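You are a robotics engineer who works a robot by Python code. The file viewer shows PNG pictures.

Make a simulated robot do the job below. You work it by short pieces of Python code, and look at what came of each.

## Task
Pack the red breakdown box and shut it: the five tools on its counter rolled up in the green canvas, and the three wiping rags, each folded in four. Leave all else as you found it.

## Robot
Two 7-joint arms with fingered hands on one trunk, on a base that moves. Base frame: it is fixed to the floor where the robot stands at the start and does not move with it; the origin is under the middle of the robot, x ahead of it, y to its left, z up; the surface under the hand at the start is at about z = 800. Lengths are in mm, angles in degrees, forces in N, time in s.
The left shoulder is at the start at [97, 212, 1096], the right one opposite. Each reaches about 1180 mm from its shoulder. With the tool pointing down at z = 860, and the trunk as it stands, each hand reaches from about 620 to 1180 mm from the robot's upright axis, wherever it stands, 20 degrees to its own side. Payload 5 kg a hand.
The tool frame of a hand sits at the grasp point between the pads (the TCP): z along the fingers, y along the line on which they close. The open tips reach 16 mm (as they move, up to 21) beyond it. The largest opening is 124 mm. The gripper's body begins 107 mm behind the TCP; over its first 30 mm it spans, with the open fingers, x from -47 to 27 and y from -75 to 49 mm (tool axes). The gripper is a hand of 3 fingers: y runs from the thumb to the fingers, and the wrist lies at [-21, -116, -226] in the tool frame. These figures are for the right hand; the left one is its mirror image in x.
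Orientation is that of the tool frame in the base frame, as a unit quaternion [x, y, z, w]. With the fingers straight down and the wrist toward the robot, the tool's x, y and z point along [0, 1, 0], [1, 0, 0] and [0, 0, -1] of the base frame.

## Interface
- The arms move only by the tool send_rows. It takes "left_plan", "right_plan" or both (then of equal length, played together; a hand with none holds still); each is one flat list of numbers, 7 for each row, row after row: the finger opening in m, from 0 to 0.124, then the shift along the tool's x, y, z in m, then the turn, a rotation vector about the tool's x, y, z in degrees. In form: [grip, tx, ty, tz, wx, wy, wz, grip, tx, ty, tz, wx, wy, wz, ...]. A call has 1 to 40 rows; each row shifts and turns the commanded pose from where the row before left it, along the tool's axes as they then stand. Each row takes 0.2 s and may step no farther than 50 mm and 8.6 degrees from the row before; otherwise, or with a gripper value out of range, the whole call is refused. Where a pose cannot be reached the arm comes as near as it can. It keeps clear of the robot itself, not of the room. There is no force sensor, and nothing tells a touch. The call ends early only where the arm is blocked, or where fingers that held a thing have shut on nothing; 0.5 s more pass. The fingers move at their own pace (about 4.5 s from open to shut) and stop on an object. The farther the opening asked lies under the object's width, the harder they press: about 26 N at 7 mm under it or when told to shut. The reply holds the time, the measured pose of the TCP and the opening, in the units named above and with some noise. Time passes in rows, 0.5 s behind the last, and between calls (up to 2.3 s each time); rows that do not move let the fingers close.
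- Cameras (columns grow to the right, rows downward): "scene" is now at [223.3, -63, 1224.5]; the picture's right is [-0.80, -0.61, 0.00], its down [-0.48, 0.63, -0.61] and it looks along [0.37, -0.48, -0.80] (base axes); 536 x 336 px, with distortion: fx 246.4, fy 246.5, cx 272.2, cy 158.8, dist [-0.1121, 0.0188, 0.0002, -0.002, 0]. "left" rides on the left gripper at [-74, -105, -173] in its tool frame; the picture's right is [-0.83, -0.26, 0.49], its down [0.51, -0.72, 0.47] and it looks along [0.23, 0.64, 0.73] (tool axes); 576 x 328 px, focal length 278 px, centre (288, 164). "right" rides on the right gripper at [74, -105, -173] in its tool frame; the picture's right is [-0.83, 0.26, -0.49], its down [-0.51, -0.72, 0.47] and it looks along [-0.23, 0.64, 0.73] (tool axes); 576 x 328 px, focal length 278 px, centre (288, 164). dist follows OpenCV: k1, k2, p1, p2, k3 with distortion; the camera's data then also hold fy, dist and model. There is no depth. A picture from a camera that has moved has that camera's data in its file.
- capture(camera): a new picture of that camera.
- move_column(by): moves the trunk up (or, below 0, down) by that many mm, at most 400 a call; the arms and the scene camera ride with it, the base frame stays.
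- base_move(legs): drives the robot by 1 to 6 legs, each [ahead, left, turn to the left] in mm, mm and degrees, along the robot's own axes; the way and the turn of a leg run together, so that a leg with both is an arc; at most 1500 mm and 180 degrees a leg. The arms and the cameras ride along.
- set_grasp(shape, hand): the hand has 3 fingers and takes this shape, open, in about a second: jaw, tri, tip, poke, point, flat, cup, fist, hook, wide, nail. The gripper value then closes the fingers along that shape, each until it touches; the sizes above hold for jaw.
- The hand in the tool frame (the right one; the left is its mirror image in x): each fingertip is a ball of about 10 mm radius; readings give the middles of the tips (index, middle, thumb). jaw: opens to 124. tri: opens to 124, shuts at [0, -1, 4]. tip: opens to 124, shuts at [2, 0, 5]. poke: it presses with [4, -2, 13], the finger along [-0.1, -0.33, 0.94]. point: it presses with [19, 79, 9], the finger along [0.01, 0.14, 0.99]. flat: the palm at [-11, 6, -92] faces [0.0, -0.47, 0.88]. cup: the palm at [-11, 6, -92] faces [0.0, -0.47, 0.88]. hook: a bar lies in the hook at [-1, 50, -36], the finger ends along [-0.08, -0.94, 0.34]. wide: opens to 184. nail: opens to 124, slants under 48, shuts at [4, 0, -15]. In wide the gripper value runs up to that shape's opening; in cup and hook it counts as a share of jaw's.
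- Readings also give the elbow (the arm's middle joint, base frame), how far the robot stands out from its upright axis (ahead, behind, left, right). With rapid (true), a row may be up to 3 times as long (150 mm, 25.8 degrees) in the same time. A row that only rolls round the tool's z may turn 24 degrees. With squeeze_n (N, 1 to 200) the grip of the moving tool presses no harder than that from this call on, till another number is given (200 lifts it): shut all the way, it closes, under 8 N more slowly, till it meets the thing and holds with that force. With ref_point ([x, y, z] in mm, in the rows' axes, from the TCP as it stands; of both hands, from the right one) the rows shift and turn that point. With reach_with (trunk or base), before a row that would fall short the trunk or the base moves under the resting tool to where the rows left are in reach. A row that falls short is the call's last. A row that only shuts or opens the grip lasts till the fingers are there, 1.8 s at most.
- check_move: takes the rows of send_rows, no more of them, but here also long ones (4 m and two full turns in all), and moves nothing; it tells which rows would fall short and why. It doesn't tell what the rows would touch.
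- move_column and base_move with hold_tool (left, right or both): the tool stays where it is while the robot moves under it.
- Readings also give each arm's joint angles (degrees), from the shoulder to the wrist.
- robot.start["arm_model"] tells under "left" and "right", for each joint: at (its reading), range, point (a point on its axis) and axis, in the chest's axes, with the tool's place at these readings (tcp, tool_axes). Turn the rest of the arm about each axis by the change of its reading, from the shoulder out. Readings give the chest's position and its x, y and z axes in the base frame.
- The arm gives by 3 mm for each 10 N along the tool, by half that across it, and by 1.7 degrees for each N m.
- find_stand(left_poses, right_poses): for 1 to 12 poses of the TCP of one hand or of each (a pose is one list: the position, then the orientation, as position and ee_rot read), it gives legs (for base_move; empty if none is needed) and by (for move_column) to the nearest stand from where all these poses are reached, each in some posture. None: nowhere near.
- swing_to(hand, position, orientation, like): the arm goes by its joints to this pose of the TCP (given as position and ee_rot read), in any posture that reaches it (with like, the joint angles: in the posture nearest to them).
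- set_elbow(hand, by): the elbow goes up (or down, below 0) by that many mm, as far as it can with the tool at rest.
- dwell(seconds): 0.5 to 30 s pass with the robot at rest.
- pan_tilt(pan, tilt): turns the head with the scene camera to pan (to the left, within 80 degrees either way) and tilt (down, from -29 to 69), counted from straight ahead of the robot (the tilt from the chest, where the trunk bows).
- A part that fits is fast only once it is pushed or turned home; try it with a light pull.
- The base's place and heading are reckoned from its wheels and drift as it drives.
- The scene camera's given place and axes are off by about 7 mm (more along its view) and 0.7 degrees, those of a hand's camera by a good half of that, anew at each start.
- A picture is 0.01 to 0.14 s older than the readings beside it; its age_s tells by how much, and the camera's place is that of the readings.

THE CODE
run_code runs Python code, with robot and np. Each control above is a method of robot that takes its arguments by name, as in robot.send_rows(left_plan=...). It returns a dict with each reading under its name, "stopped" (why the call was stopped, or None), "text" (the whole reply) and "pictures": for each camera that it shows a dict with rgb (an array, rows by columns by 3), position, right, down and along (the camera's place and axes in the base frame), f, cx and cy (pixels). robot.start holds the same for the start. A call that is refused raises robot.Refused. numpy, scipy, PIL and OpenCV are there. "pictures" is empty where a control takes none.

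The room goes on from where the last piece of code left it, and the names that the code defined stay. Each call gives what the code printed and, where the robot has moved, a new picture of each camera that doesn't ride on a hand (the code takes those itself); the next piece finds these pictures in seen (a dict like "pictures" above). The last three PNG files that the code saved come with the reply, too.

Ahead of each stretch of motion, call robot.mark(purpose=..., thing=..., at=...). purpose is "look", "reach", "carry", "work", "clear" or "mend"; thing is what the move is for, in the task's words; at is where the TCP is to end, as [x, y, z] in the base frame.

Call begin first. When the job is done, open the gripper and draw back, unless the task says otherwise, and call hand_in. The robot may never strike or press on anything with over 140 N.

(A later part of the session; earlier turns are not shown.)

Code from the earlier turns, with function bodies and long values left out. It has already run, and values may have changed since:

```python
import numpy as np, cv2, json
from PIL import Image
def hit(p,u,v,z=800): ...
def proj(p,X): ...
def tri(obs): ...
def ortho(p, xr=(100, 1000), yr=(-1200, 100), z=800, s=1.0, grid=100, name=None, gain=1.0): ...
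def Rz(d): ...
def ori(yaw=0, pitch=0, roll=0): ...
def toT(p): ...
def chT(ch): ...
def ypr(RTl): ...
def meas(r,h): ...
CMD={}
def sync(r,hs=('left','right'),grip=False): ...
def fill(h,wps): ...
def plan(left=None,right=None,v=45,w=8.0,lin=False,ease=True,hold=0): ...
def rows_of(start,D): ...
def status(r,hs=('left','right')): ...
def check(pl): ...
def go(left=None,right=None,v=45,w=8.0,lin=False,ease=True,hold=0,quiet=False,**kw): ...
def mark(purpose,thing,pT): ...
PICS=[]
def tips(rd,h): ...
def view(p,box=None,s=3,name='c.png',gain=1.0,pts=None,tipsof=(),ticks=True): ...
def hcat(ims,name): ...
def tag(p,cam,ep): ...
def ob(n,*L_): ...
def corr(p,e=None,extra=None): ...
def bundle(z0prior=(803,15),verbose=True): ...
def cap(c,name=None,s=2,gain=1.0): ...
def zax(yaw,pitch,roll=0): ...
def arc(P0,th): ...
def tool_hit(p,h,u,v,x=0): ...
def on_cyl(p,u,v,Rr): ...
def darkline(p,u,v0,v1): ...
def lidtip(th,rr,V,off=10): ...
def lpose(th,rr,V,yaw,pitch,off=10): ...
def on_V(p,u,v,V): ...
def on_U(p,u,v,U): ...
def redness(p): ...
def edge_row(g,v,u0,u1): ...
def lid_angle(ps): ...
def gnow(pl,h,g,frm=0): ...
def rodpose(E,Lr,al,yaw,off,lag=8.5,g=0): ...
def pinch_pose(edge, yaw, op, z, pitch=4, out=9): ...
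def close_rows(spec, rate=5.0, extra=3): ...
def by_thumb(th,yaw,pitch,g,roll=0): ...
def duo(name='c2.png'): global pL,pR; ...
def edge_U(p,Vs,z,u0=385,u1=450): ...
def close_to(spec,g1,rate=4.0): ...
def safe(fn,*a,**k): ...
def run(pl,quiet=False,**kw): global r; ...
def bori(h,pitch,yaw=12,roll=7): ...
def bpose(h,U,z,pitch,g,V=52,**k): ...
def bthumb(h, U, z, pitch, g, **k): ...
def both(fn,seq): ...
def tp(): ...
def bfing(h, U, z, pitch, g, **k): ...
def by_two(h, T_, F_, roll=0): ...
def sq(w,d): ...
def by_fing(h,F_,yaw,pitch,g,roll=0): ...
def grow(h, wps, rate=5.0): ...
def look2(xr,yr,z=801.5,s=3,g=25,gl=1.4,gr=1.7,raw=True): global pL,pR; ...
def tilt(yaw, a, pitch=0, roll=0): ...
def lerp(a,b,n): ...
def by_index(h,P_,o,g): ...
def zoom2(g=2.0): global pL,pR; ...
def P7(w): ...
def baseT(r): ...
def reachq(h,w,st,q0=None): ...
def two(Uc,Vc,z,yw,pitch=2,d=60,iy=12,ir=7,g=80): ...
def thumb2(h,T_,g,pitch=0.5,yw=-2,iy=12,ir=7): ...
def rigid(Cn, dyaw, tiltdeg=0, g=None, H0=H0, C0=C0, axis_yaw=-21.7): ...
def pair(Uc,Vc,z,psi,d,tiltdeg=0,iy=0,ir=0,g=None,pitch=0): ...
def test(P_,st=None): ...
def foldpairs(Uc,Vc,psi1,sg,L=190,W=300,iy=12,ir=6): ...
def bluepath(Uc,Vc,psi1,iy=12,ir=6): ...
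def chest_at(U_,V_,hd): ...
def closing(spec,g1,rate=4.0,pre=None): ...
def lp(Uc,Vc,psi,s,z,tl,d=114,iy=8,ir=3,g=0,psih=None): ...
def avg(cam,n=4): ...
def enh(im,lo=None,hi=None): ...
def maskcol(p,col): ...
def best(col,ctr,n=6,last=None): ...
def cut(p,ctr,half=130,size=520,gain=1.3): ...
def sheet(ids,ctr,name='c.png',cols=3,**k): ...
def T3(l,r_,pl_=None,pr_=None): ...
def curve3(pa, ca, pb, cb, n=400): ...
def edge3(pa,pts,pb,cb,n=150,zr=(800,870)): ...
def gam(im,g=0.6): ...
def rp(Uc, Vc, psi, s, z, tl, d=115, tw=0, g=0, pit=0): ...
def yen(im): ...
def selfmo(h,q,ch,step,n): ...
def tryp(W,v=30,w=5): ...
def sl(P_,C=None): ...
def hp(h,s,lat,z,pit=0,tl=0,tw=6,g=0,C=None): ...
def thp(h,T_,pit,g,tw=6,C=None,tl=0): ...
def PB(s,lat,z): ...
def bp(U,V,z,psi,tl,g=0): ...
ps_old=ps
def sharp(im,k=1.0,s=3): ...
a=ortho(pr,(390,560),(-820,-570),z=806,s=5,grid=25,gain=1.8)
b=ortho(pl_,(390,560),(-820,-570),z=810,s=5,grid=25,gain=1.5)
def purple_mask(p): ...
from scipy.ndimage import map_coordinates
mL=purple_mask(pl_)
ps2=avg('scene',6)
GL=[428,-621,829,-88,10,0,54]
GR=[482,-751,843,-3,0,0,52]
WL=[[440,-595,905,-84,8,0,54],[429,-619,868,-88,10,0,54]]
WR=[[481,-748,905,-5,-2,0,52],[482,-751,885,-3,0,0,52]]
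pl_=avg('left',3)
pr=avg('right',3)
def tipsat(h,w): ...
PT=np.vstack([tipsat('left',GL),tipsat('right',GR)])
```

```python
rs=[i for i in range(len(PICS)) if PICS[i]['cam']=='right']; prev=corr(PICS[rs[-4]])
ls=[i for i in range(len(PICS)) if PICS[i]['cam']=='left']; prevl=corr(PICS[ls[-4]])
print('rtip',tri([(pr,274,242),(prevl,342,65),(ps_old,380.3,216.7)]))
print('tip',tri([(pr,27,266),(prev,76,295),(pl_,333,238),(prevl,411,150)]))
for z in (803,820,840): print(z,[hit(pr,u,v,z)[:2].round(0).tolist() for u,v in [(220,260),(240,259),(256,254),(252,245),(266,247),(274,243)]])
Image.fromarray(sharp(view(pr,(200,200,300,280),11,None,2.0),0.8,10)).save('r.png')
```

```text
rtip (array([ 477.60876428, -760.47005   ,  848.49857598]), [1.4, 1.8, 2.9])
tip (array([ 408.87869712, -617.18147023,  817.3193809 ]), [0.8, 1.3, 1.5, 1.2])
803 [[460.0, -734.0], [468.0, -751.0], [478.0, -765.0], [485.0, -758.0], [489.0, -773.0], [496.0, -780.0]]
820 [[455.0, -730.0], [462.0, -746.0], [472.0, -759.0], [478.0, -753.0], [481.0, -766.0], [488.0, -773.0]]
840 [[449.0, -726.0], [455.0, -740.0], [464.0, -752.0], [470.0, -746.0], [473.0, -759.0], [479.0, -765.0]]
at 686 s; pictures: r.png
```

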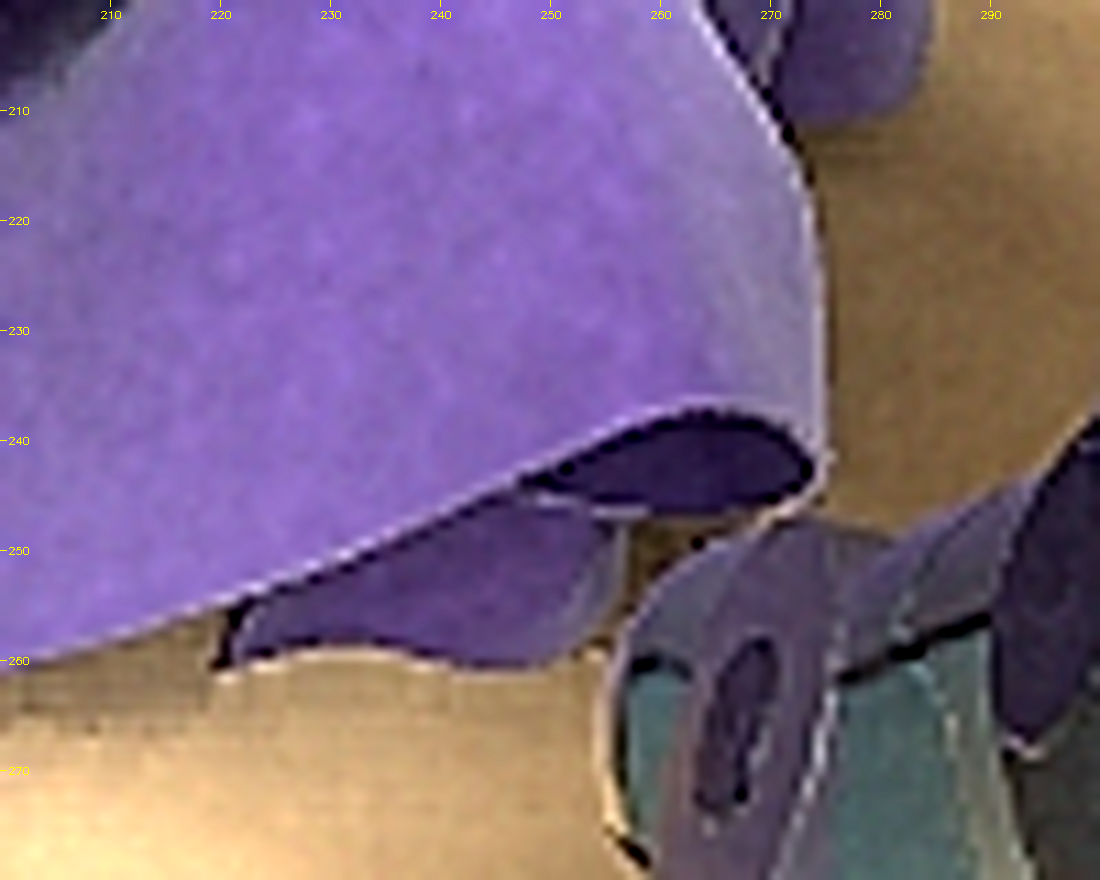

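```python
GL=[426,-622,829,-88,10,0,54]; GR=[484,-748,847,-3,0,0,44]
mark('reach','purple rag',GR[:3])
safe(go,left=[GL],right=[GR],v=12,w=5,hold=1)
pl_=avg('left',2); pr=avg('right',2)
a=view(pl_,(200,130,400,328),3.6,None,1.5); b=view(pr,(180,130,380,328),3.6,None,1.9)
Image.fromarray(np.hstack([a,b])).save('h.png')
```

```text
left at [426.5, -622.2, 829.2, -87.9, 9.9, -0.1, 53.1] err [0.5, -0.2, 0.2, 0.1, -0.1, -0.1] q [67, 0, -104, 96, 22, -45, 51] elb [642.0, -83.0, 1120.0]
right at [483.5, -748.2, 847.5, -3.1, -0.3, -0.2, 42.2] err [-0.5, -0.2, 0.5, -0.1, -0.3, -0.2] q [98, 88, -130, 111, 47, -18, 36] elb [23.0, -789.0, 1350.0]
at 688 s; pictures: scene, h.png
```

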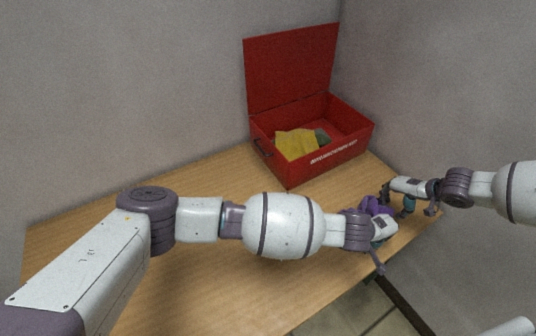

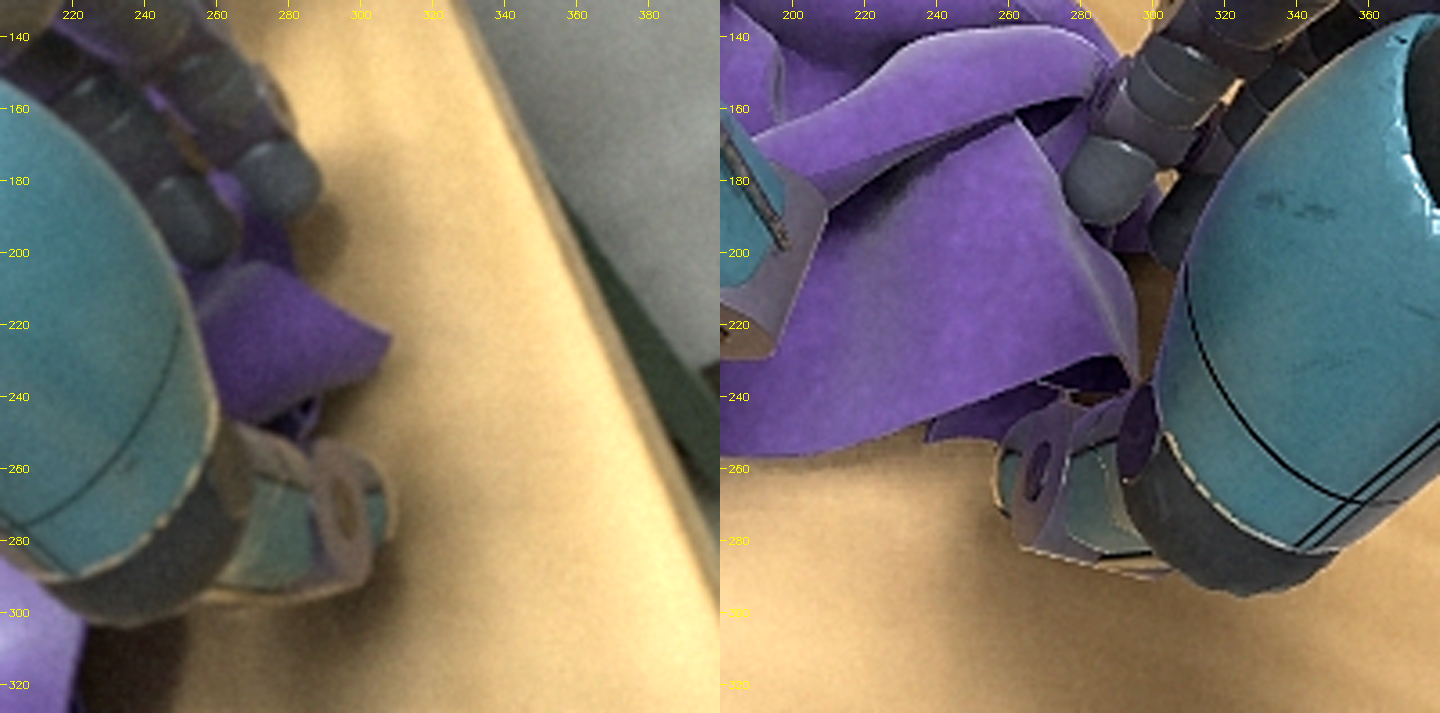

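```python
eL=np.array([426,-621,825,-88,10,0,0.]); eR=np.array([484,-747,844,-3,0,0,0.])
DL=np.array(lerp(CMD['left'],eL,7)+[eL]*4); DR=np.array(lerp(CMD['right'],eR,7)+[eR]*4); DL[:,6]=0; DR[:,6]=0
safe(run,{'left':DL,'right':DR}); tp()
pl_=avg('left',2); pr=avg('right',2)
a=view(pl_,(200,130,400,328),3.6,None,1.5); b=view(pr,(180,130,380,328),3.6,None,1.9)
Image.fromarray(np.hstack([a,b])).save('h.png')
```

```text
left at [426.4, -620.6, 825.1, -87.9, 9.9, -0.1, 0.0] err [0.4, 0.4, 0.1, 0.1, -0.1, -0.1] q [67, 0, -104, 96, 22, -45, 51] elb [642.0, -81.0, 1117.0]
right at [483.5, -748.4, 844.3, -3.1, -0.3, -0.3, 0.0] err [-0.5, -1.4, 0.3, -0.1, -0.3, -0.3] q [98, 88, -130, 111, 46, -18, 36] elb [25.0, -789.0, 1350.0]
[[418.0, -625.0, 821.0], [442.0, -621.0, 821.0], [427.0, -611.0, 819.0]] [[490.0, -738.0, 838.0], [478.0, -763.0, 843.0], [475.0, -748.0, 840.0]] 0.0 0.0
at 693 s; pictures: scene, h.png
```

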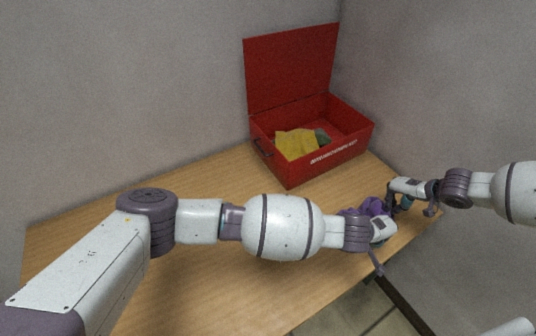

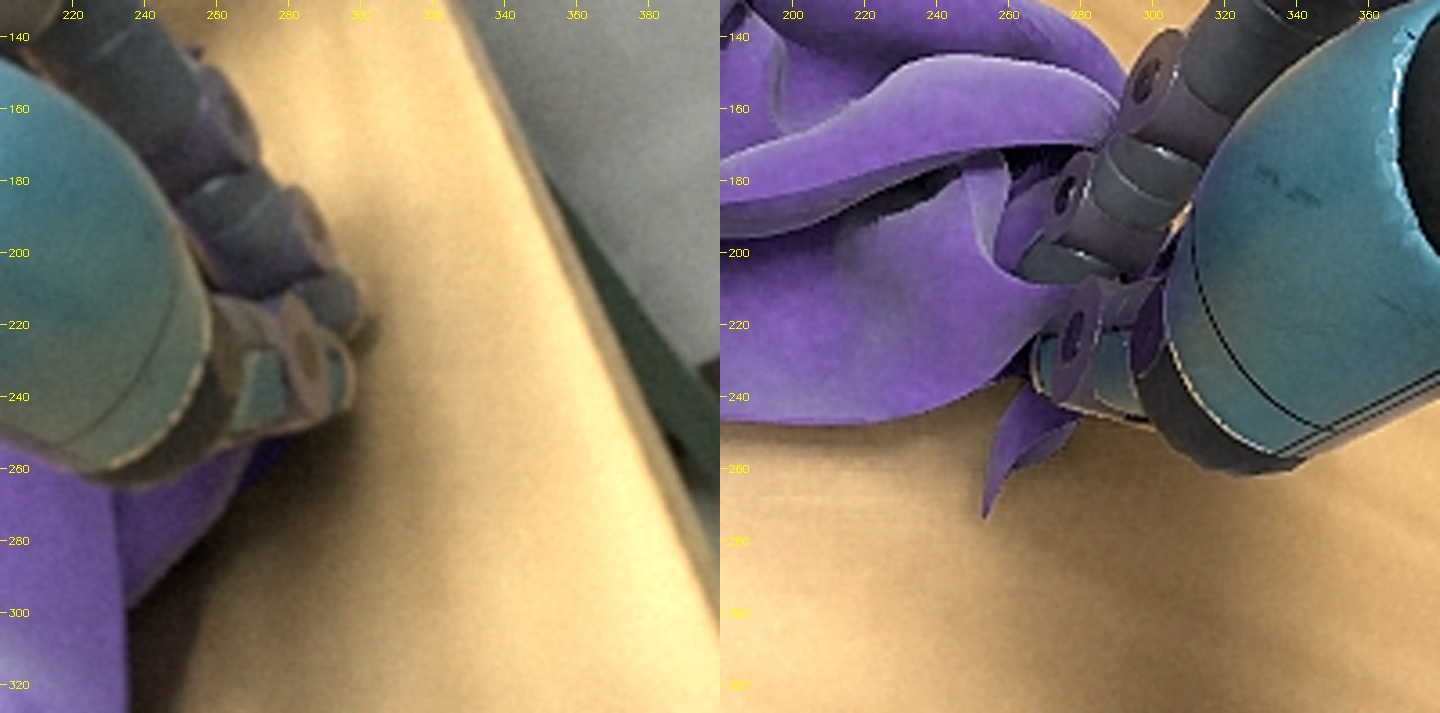

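```python
mark('carry','purple rag',(515,-700,960))
safe(go,left=[[430,-612,880,-88,8,0,0],[465,-560,960,-85,5,0,0]],right=[[487,-743,895,-3,0,0,0],[520,-700,965,-3,0,0,0]],v=22,w=5,hold=1); tp()
pl_=avg('left',2); pr=avg('right',2)
Image.fromarray(np.hstack([view(pl_,(100,0,576,328),1.8,None,1.3),view(pr,(0,0,476,328),1.8,None,1.6)])).save('h.png')
```

```text
left at [465.4, -560.3, 960.2, -85.2, 5.1, -0.1, 0.0] err [0.4, -0.3, 0.2, -0.2, 0.1, -0.1] q [79, 7, -99, 111, 37, -57, 50] elb [703.0, -45.0, 1210.0]
right at [519.6, -700.9, 965.3, -3.0, -0.3, -0.2, 0.0] err [-0.4, -0.9, 0.3, -0.0, -0.3, -0.2] q [103, 92, -120, 122, 58, -35, 29] elb [-1.0, -783.0, 1358.0]
[[458.0, -565.0, 956.0], [482.0, -559.0, 956.0], [466.0, -550.0, 955.0]] [[526.0, -690.0, 959.0], [514.0, -716.0, 964.0], [511.0, -700.0, 961.0]] 0.0 0.0
at 695 s; pictures: scene, h.png
```

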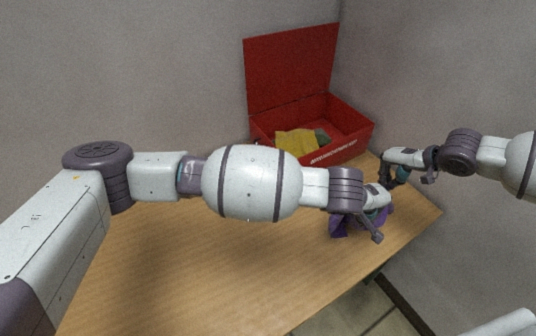

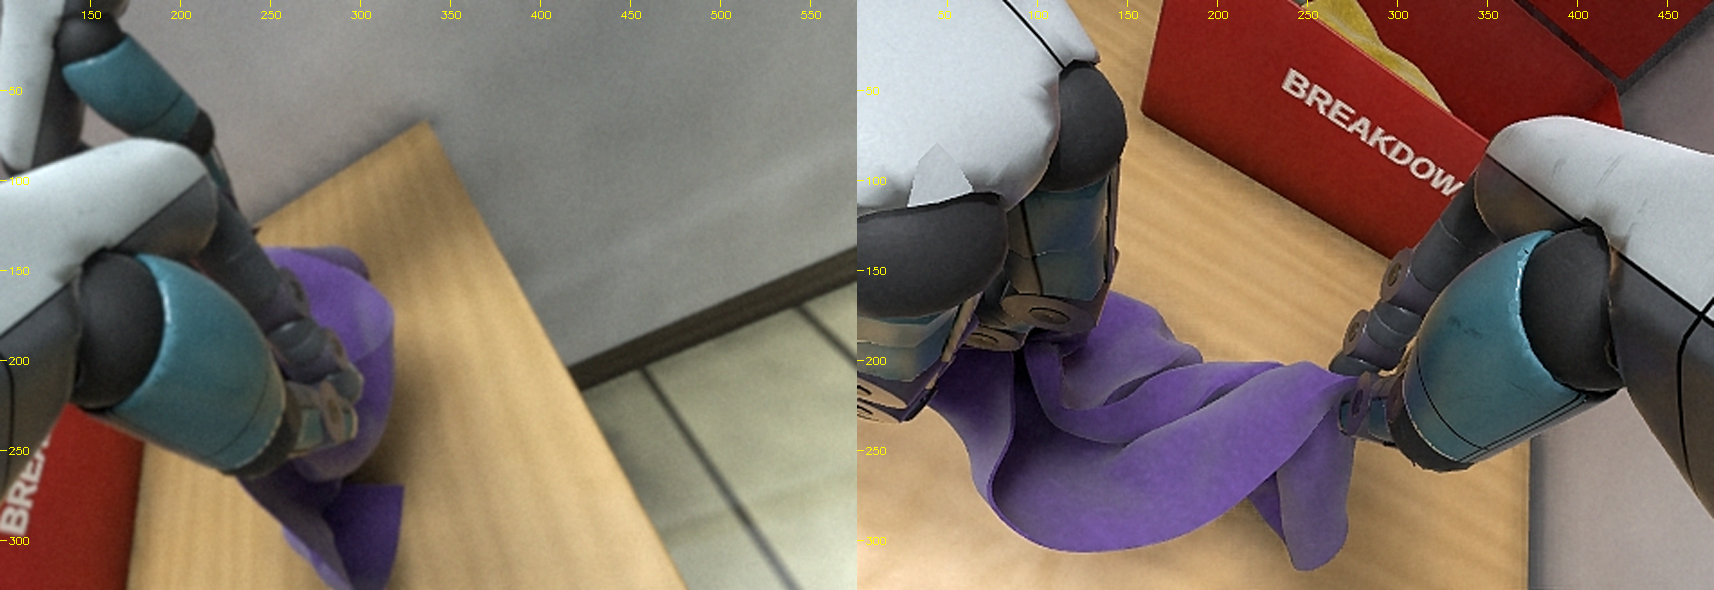

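```python
def hem(Uc,Vc,z,ang,d,yl,yr,pl=0,pr_=0,g=0,dz=0):
    e=Rz(ang)@[d,0,0]
    return dict(left=[Uc-e[0],Vc-e[1],z+4+dz,yl,pl,0,g],right=[Uc+e[0],Vc+e[1],z-dz,yr,pr_,0,g])
W=[hem(545,-530,1070,-66,88,-80,0,5,0),hem(620,-340,1180,-60,100,-72,8,8,3),hem(720,-150,1225,-55,112,-66,14,10,5)]
for w_ in W: print(test(w_))
pl=tryp(W,40,5)
```

```text
l J4 128 J6 -67 J7 51 e0,0 elbV 66  r J4 129 J6 -50 J7 36 e0,0 elbV -796
  l J4 141 J6 -60 J7 43 e26,4 elbV 297  r J4 133 J6 -64 J7 50 e0,0 elbV -789
  l J4 141 J6 -51 J7 9 e16,3 elbV 504  r J4 119 J6 -70 J7 57 e0,0 elbV -683
17 left hand would fall short: row 10, 11, 12, 13, 14 (row 10: joint 4 at its end (1 is at the shoulder); short by 18.0 mm and 1.0 degrees; the last pose is in reach with the trunk moved by -150.0 mm; with reach_with the robot looks for a place from which the row
at 695 s; pictures: scene
```

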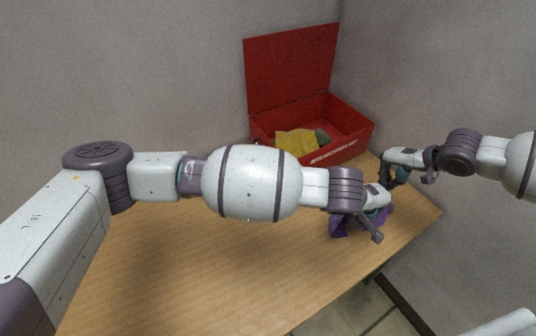

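```python
W=[hem(590,-510,1070,-66,88,-80,0,3,0),hem(715,-310,1165,-62,100,-72,8,2,3),hem(815,-120,1215,-56,112,-66,14,2,5)]
for w_ in W: print(test(w_))
pl=tryp(W,40,5)
```

```text
l J4 126 J6 -63 J7 45 e0,0 elbV 102  r J4 126 J6 -52 J7 40 e0,0 elbV -801
  l J4 135 J6 -59 J7 30 e0,0 elbV 344  r J4 121 J6 -63 J7 50 e0,0 elbV -758
  l J4 130 J6 -58 J7 2 e0,0 elbV 486  r J4 104 J6 -66 J7 52 e0,0 elbV -630
18 every row is in reach
at 695 s; pictures: scene
```

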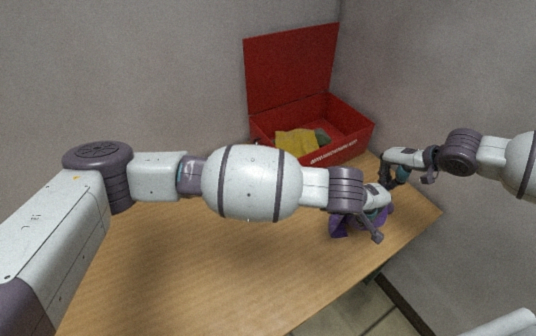

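```python
ids=[]
for i,p in enumerate(PICS):
    q=corr(p); H,W_=q['rgb'].shape[:2]
    ok=0
    for X in ([600,560,0],[1100,600,900],[500,560,800]):
        uv=proj(q,X)[0]; ok+= (10<uv[0]<W_-10 and 10<uv[1]<H-10)
    if ok>=2: ids.append((i,p['cam'][0],ok))
print(ids[:60],len(ids))
sel=[i for i,c,k in ids if c=='s'][:2]+[i for i,c,k in ids if c=='r'][-2:]
if sel:
    Image.fromarray(np.hstack([cv2.resize(np.asarray(PICS[i]['rgb']).astype(np.uint8),(536,320)) for i in sel])).save('c.png')
```

```text
[(1, 's', np.int64(2)), (2, 'l', np.int64(2)), (5, 's', np.int64(2)), (8, 's', np.int64(2)), (10, 's', np.int64(2)), (11, 's', np.int64(2)), (13, 's', np.int64(2)), (15, 's', np.int64(2)), (19, 's', np.int64(2)), (22, 's', np.int64(2)), (28, 's', np.int64(2)), (31, 's', np.int64(2)), (34, 's', np.int64(2)), (39, 's', np.int64(2)), (40, 's', np.int64(2)), (44, 's', np.int64(2)), (48, 's', np.int64(2)), (54, 's', np.int64(2)), (78, 's', np.int64(2)), (81, 's', np.int64(2)), (84, 's', np.int64(2)), (87, 's', np.int64(2)), (96, 's', np.int64(2)), (99, 's', np.int64(2)), (102, 's', np.int64(2)), (107, 's', np.int64(2)), (112, 's', np.int64(2)), (117, 's', np.int64(2)), (120, 's', np.int64(2)), (125, 's', np.int64(2)), (130, 's', np.int64(2)), (133, 's', np.int64(2)), (140, 's', np.int64(2)), (143, 's', np.int64(2)), (144, 's', np.int64(2)), (147, 's', np.int64(2)), (162, 's', np.int64(2)), (178, 'r', np.int64(2)), (180, 'r', np.int64(2)), (181, 's', np.int64(2)), (183, 'r', np.int64(2)), (185, 'r', np.int64(2)), (186, 'r', np.int64(2)), (189, 'r', np.int64(2)), (192, 's', np.int64(2)), (195, 's', np.int64(2)), (198, 's', np.int64(2)), (200, 'r', np.int64(2)), (202, 'r', np.int64(2)), (204, 'r', np.int64(2)), (206, 'r', np.int64(2)), (208, 'r', np.int64(2)), (210, 'r', np.int64(2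)), (211, 's', np.int64(2)), (213, 'r', np.int64(2)), (216, 's', np.int64(2)), (227, 's', np.int64(2)), (230, 's', np.int64(2)), (285, 'l', np.int64(2)), (287, 'l', np.int64(2))] 64
at 695 s; pictures: none, as the robot has not moved
```

```python
print(sel)
ims=[view(corr(PICS[i]),(0,0,536,328),1.6,None,1.2,pts=np.array([[600,560,1400],[600,560,800],[600,560,0],[1080,395,800]])) for i in (1,213)]
Image.fromarray(np.hstack(ims)).save('h.png')
```

```text
[1, 5, 359, 361]
at 695 s; pictures: h.png
```

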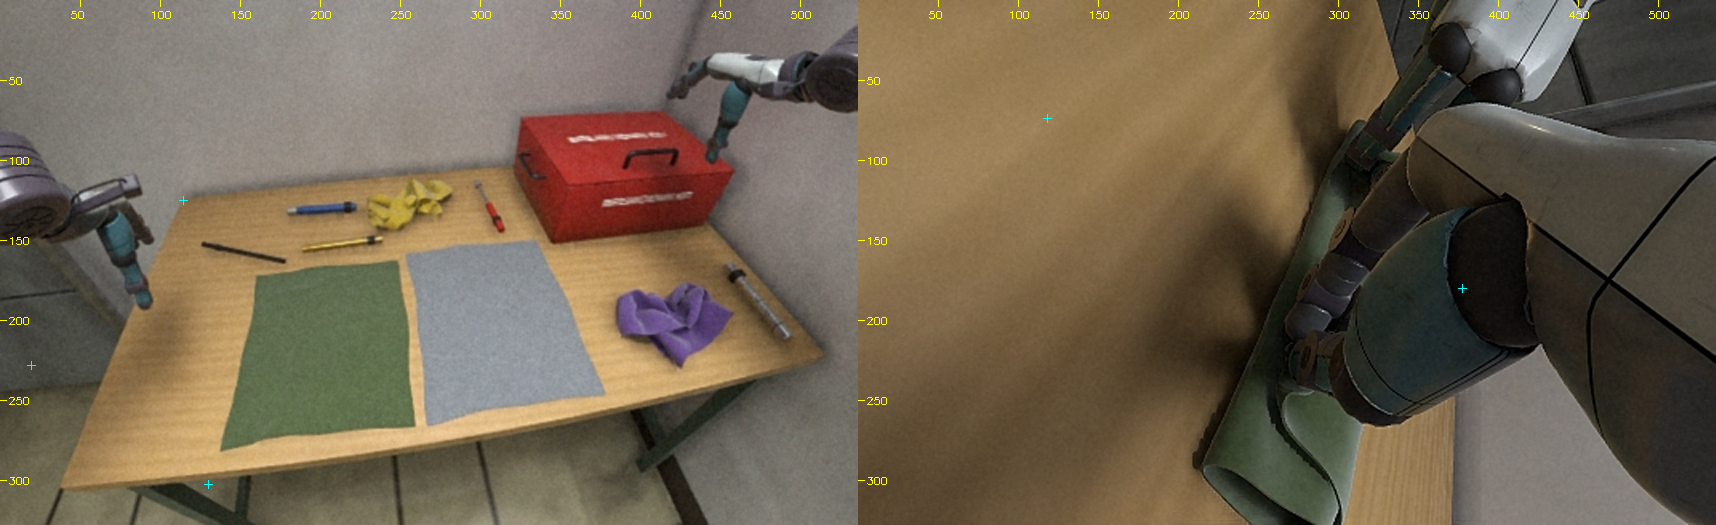

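```python
mark('carry','purple rag',W[-1]['right'][:3])
safe(run,pl); tp()
pl_=avg('left',2); pr=avg('right',2); ps=avg('scene',3)
Image.fromarray(np.hstack([view(pl_,(100,0,576,328),1.8,None,1.3),view(pr,(0,0,476,328),1.8,None,1.6)])).save('h.png')
Image.fromarray(view(ps,(0,0,360,336),3,None,1.2)).save('s.png')
```

```text
left at [753.8, -27.5, 1218.2, -66.0, 2.1, -0.2, 0.0] err [1.4, -0.3, -0.8, 0.0, 0.1, -0.2] q [102, 81, -84, 130, 95, -58, 2] elb [523.0, 486.0, 1384.0]
right at [877.9, -212.9, 1213.0, 14.0, 5.0, -0.1, 0.0] err [0.3, -0.1, -2.0, -0.0, -0.0, -0.1] q [110, 25, -97, 104, 66, -58, 56] elb [496.0, -625.0, 1457.0]
[[748.0, -34.0, 1214.0], [769.0, -21.0, 1214.0], [751.0, -18.0, 1214.0]] [[881.0, -201.0, 1207.0], [877.0, -229.0, 1211.0], [870.0, -215.0, 1208.0]] 0.0 0.0
at 703 s; pictures: scene, h.png, s.png
```

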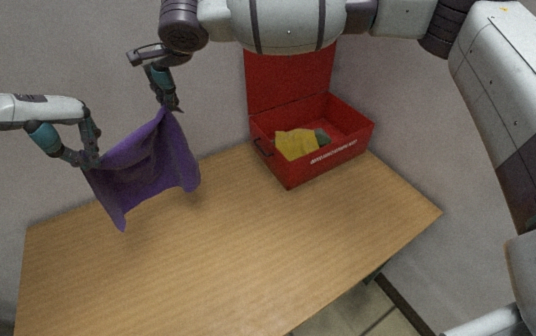

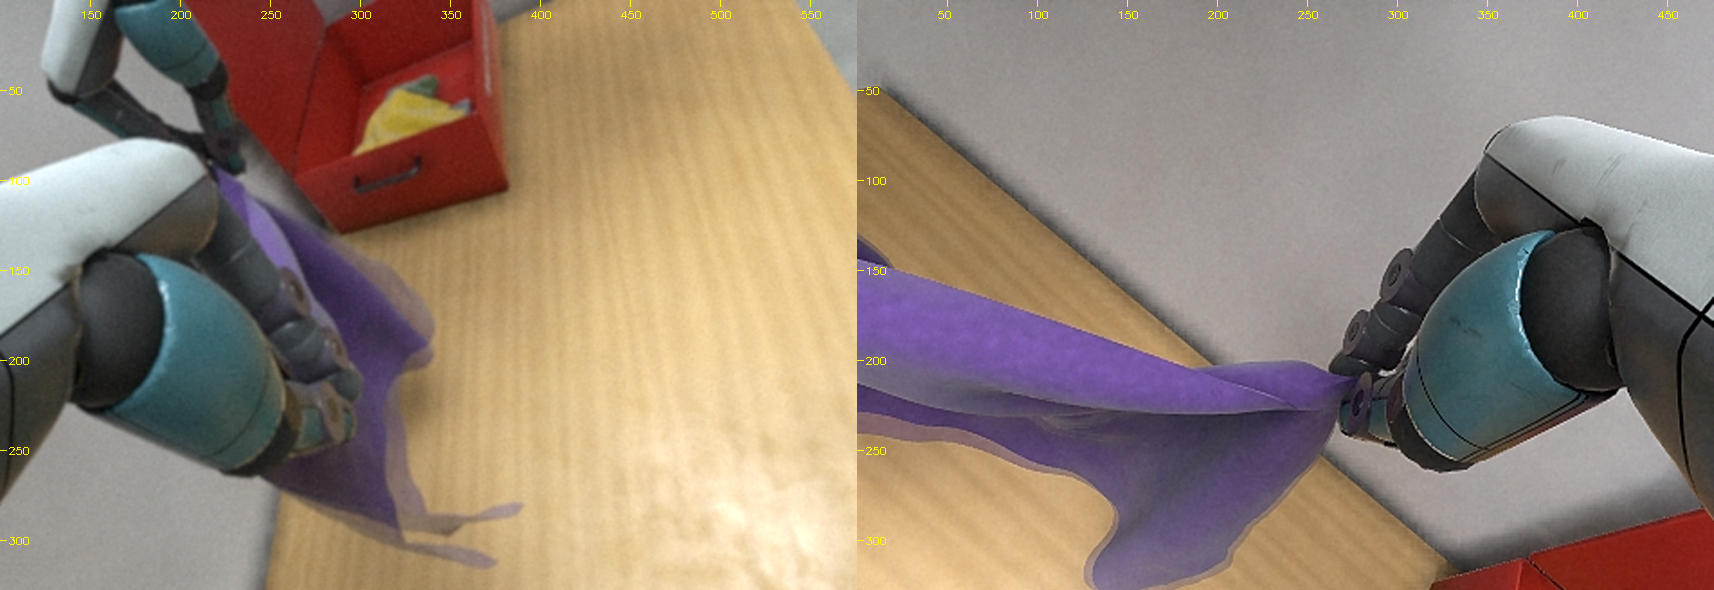

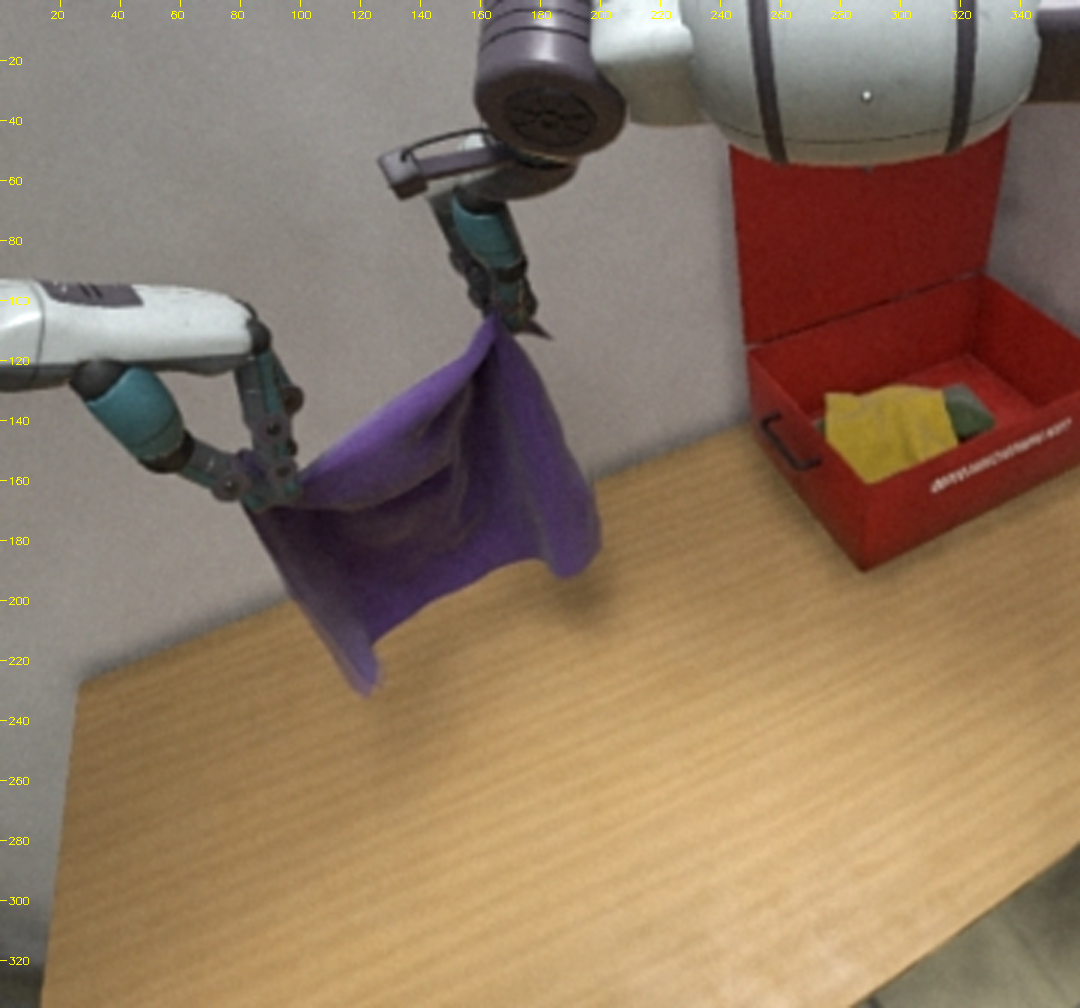

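```python
ps=avg('scene',5); pl_=cap('left'); pr=cap('right')
Image.fromarray(np.hstack([view(pl_,(100,0,576,328),1.8,None,1.4),view(pr,(0,0,476,328),1.8,None,1.7)])).save('h.png')
Image.fromarray(sharp(view(ps,(50,70,230,250),6,None,1.6),0.8,6)).save('s.png')
```

```text
at 704 s; pictures: h.png, s.png
```

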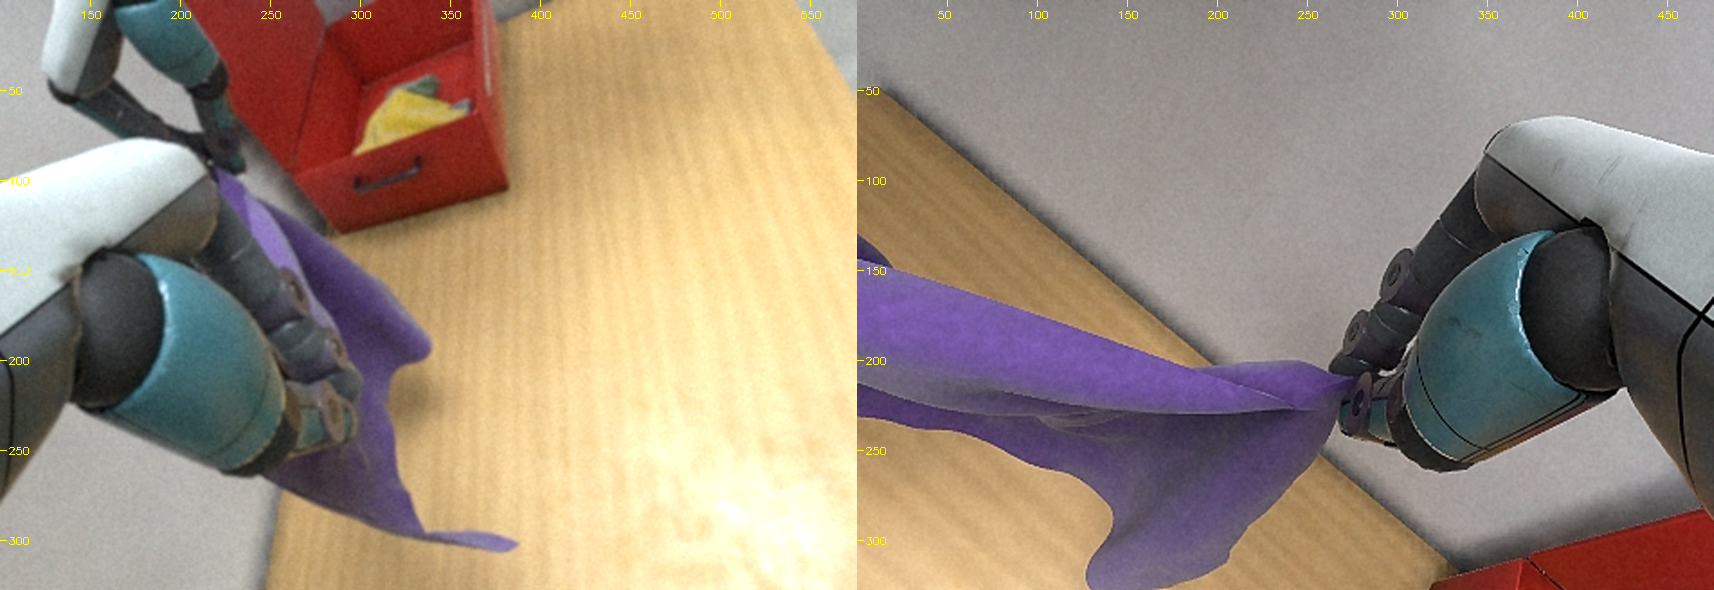

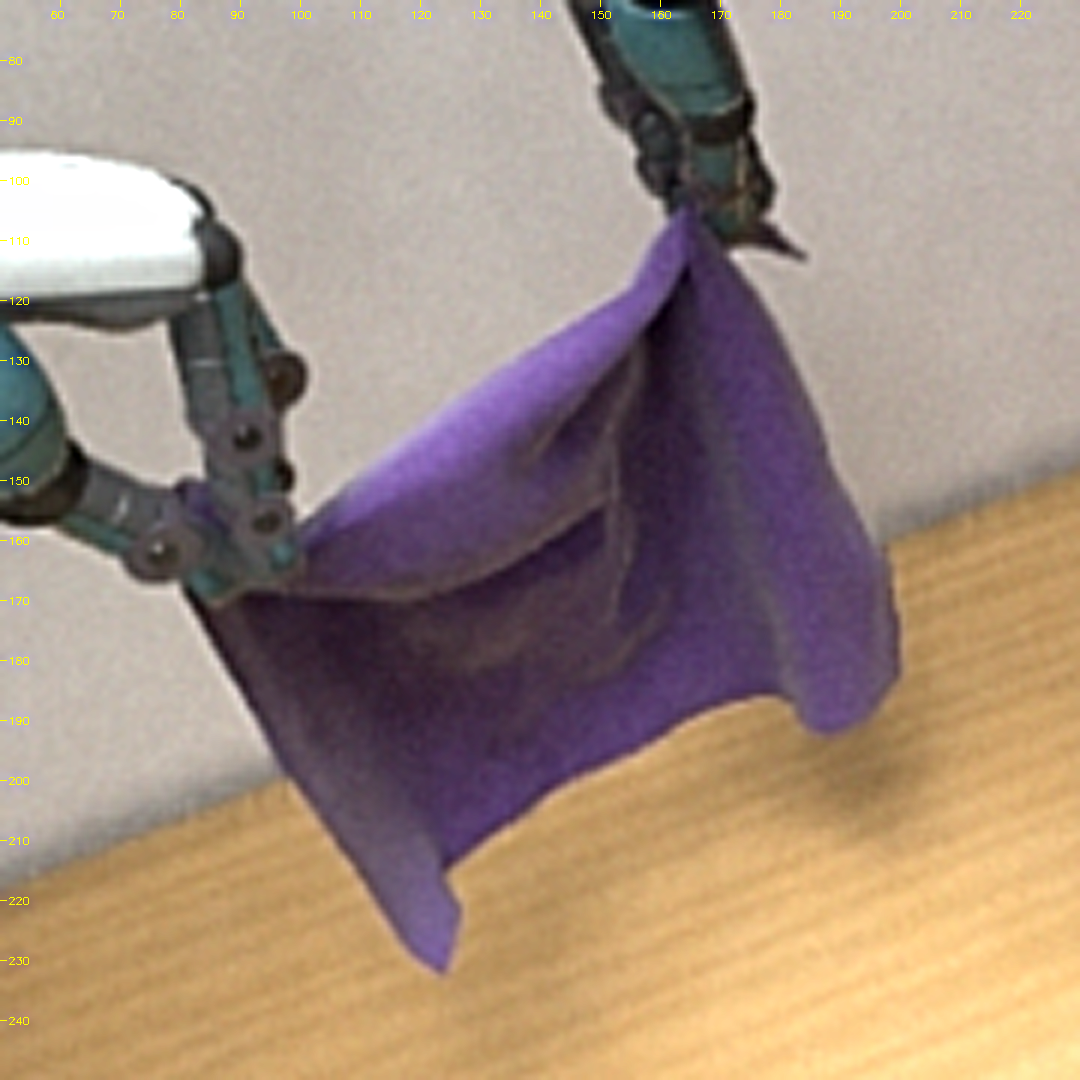

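```python
print('LL',tri([(ps,124,232),(pl_,388,303)]))
print('LL2',tri([(ps,124,214.5),(pl_,336,296)]))
print('RB',tri([(ps,188,192),(pl_,340,194),(pr,130,322)]))
print('TRc ray at z',[hit(ps,184,113,z).round(0).tolist() for z in (1190,1205,1220)])
def cross(p1,uvs,p2,z0,z1,thr=0.03):
    m=purple_mask(p2)
    for (u,v) in uvs:
        zs=np.arange(z0,z1,1.0); X=np.array([hit(p1,u,v,z) for z in zs]); uv=proj(p2,X); val=map_coordinates(m,[uv[:,1],uv[:,0]],order=1)
        print((u,v),[X[i].round(0).tolist() for i in range(len(zs)-1) if (val[i]-thr)*(val[i+1]-thr)<0])
print('top hem'); cross(pr,[(5,146),(50,158),(100,174),(150,190),(200,210),(240,225)],ps,1080,1230)
print('bottom'); cross(pr,[(5,231),(50,238),(100,258),(135,275)],ps,780,1000)
tp()
```

```text
LL (array([ 725.88564424,   -0.46949285, 1006.10914728]), [1.1, 1.1])
LL2 (array([797.19480023,  -4.61401926, 988.3454607 ]), [1.7, 1.7])
RB (array([ 812.22344082, -179.04947637,  952.09663213]), [0.8, 1.9, 1.8])
TRc ray at z [[852.0, -241.0, 1190.0], [828.0, -238.0, 1205.0], [804.0, -235.0, 1220.0]]
top hem
(5, 146) [[800.0, -64.0, 1199.0]]
(50, 158) [[843.0, -32.0, 1107.0], [841.0, -34.0, 1111.0], [809.0, -83.0, 1202.0]]
(100, 174) [[818.0, -108.0, 1206.0]]
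(150, 190) [[829.0, -133.0, 1207.0]]
(200, 210) [[839.0, -163.0, 1210.0]]
(240, 225) []
bottom
(5, 231) [[802.0, -17.0, 988.0]]
(50, 238) [[824.0, -48.0, 979.0]]
(100, 258) [[842.0, -99.0, 966.0]]
(135, 275) [[853.0, -144.0, 960.0]]
[[748.0, -34.0, 1214.0], [769.0, -21.0, 1214.0], [751.0, -18.0, 1214.0]] [[881.0, -201.0, 1207.0], [877.0, -229.0, 1211.0], [870.0, -215.0, 1208.0]] 0.0 0.0
at 704 s; pictures: none, as the robot has not moved
```

```python
S0=np.array([872,66.]); e=np.array([np.cos(np.radians(-140)),np.sin(np.radians(-140))])
def lay(s,z,d,yl=-62,yr=20,pl=0,pr_=0): c=S0+e*s; return hem(c[0],c[1],z,-50,d,yl,yr,pl,pr_,0,dz=0)
W0=[hem(850,-20,1165,-53,117,-64,17,1,3),lay(0,1080,121)]
W1=[lay(50,1040,121),lay(130,1000,121),lay(220,930,121),lay(280,865,121),lay(310,830,121)]
for w_ in W0+W1: print(test(w_))
tryp(W0+W1,30,5)
mark('carry','purple rag',W0[-1]['right'][:3])
safe(run,plan(left=[w_['left'] for w_ in W0],right=[w_['right'] for w_ in W0],v=28,w=5,hold=2)); tp()
ps=avg('scene',3); pl_=cap('left'); pr=cap('right')
Image.fromarray(np.hstack([view(pl_,(100,0,576,328),1.8,None,1.4),view(pr,(0,0,476,328),1.8,None,1.7)])).save('h.png')
Image.fromarray(sharp(view(ps,(0,90,220,290),5,None,1.6),0.8,6)).save('s.png')
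```

```text
l J4 125 J6 -55 J7 -13 e0,0 elbV 522  r J4 93 J6 -65 J7 51 e0,0 elbV -541
  l J4 119 J6 -47 J7 -27 e0,0 elbV 537  r J4 79 J6 -61 J7 47 e0,0 elbV -449
  l J4 125 J6 -41 J7 -20 e0,0 elbV 537  r J4 88 J6 -60 J7 51 e0,0 elbV -494
  l J4 134 J6 -35 J7 -3 e0,0 elbV 534  r J4 99 J6 -60 J7 56 e0,0 elbV -558
  l J4 139 J6 -33 J7 26 e0,0 elbV 514  r J4 109 J6 -58 J7 60 e0,0 elbV -618
  l J4 139 J6 -36 J7 44 e0,0 elbV 487  r J4 112 J6 -55 J7 63 e0,0 elbV -649
  l J4 137 J6 -39 J7 51 e0,0 elbV 469  r J4 112 J6 -52 J7 64 e0,0 elbV -662
23 every row is in reach
left at [795.5, 158.6, 1082.6, -62.0, 0.1, -0.0, 0.0] err [1.3, -0.1, -1.4, -0.0, 0.1, -0.0] q [90, 96, -91, 119, 103, -47, -28] elb [412.0, 537.0, 1376.0]
right at [949.0, -24.7, 1077.0, 20.0, -0.3, 0.2, 0.0] err [-0.8, 2.0, -3.0, 0.0, -0.3, 0.2] q [99, 0, -100, 79, 65, -54, 51] elb [598.0, -443.0, 1376.0]
[[790.0, 152.0, 1078.0], [810.0, 166.0, 1079.0], [792.0, 168.0, 1078.0]] [[950.0, -15.0, 1071.0], [950.0, -40.0, 1076.0], [941.0, -28.0, 1073.0]] 0.0 0.0
at 708 s; pictures: scene, h.png, s.png
```

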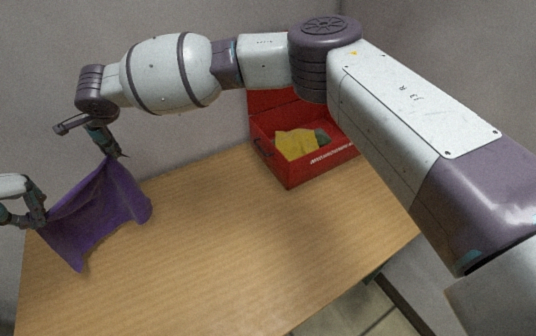

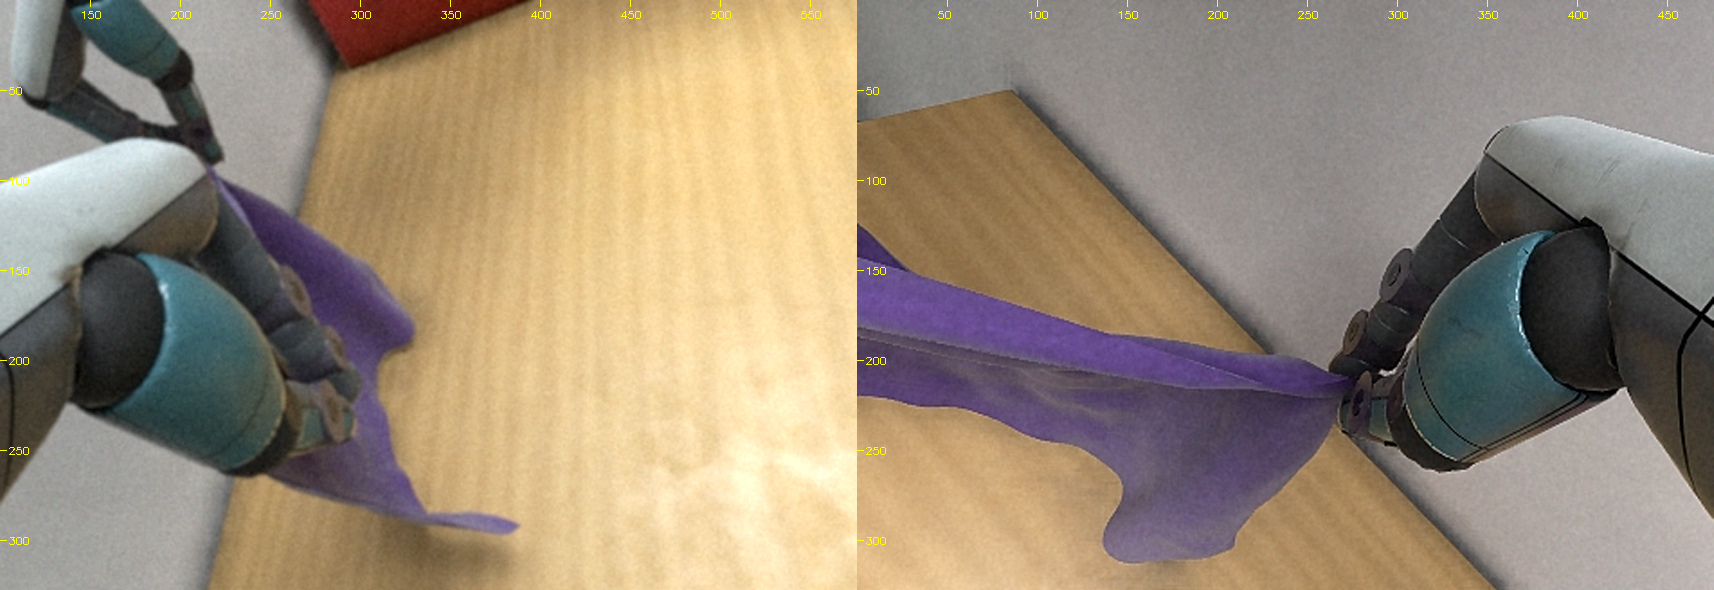

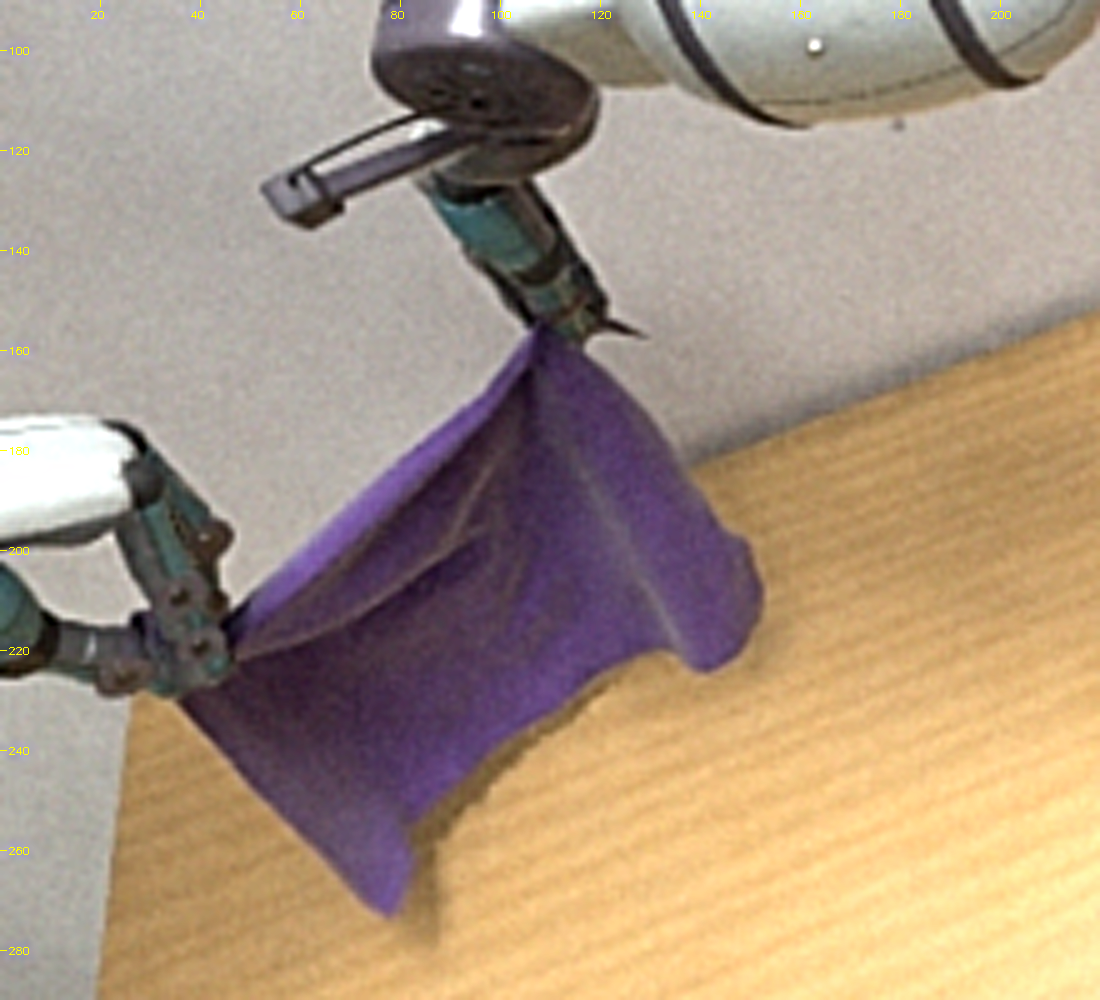

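```python
W1=[lay(50,1035,119),lay(130,990,119),lay(215,925,119),lay(275,862,119),lay(300,832,118)]
mark('carry','purple rag',W1[-1]['right'][:3])
safe(run,plan(left=[w_['left'] for w_ in W1],right=[w_['right'] for w_ in W1],v=24,w=5,hold=1)); tp()
ps=avg('scene',3); pl_=cap('left'); pr=cap('right')
Image.fromarray(np.hstack([view(pl_,(0,0,476,328),1.8,None,1.3),view(pr,(0,0,476,328),1.8,None,1.6)])).save('h.png')
Image.fromarray(sharp(view(ps,(20,150,280,336),4.5,None,1.4),0.8,6)).save('s.png')
```

```text
left at [567.2, -36.5, 836.0, -62.2, 0.3, -0.0, 0.0] err [0.8, -0.0, 0.0, -0.2, 0.3, -0.0] q [63, 74, -108, 137, 10, -36, 53] elb [534.0, 466.0, 1272.0]
right at [717.7, -217.1, 830.6, 19.8, -0.2, -0.0, 0.0] err [-0.3, 0.1, -1.4, -0.2, -0.2, -0.0] q [82, 29, -113, 111, 26, -50, 72] elb [458.0, -649.0, 1238.0]
[[562.0, -43.0, 831.0], [581.0, -29.0, 832.0], [564.0, -27.0, 832.0]] [[720.0, -206.0, 825.0], [718.0, -233.0, 829.0], [709.0, -220.0, 826.0]] 0.0 0.0
at 712 s; pictures: scene, h.png, s.png
```

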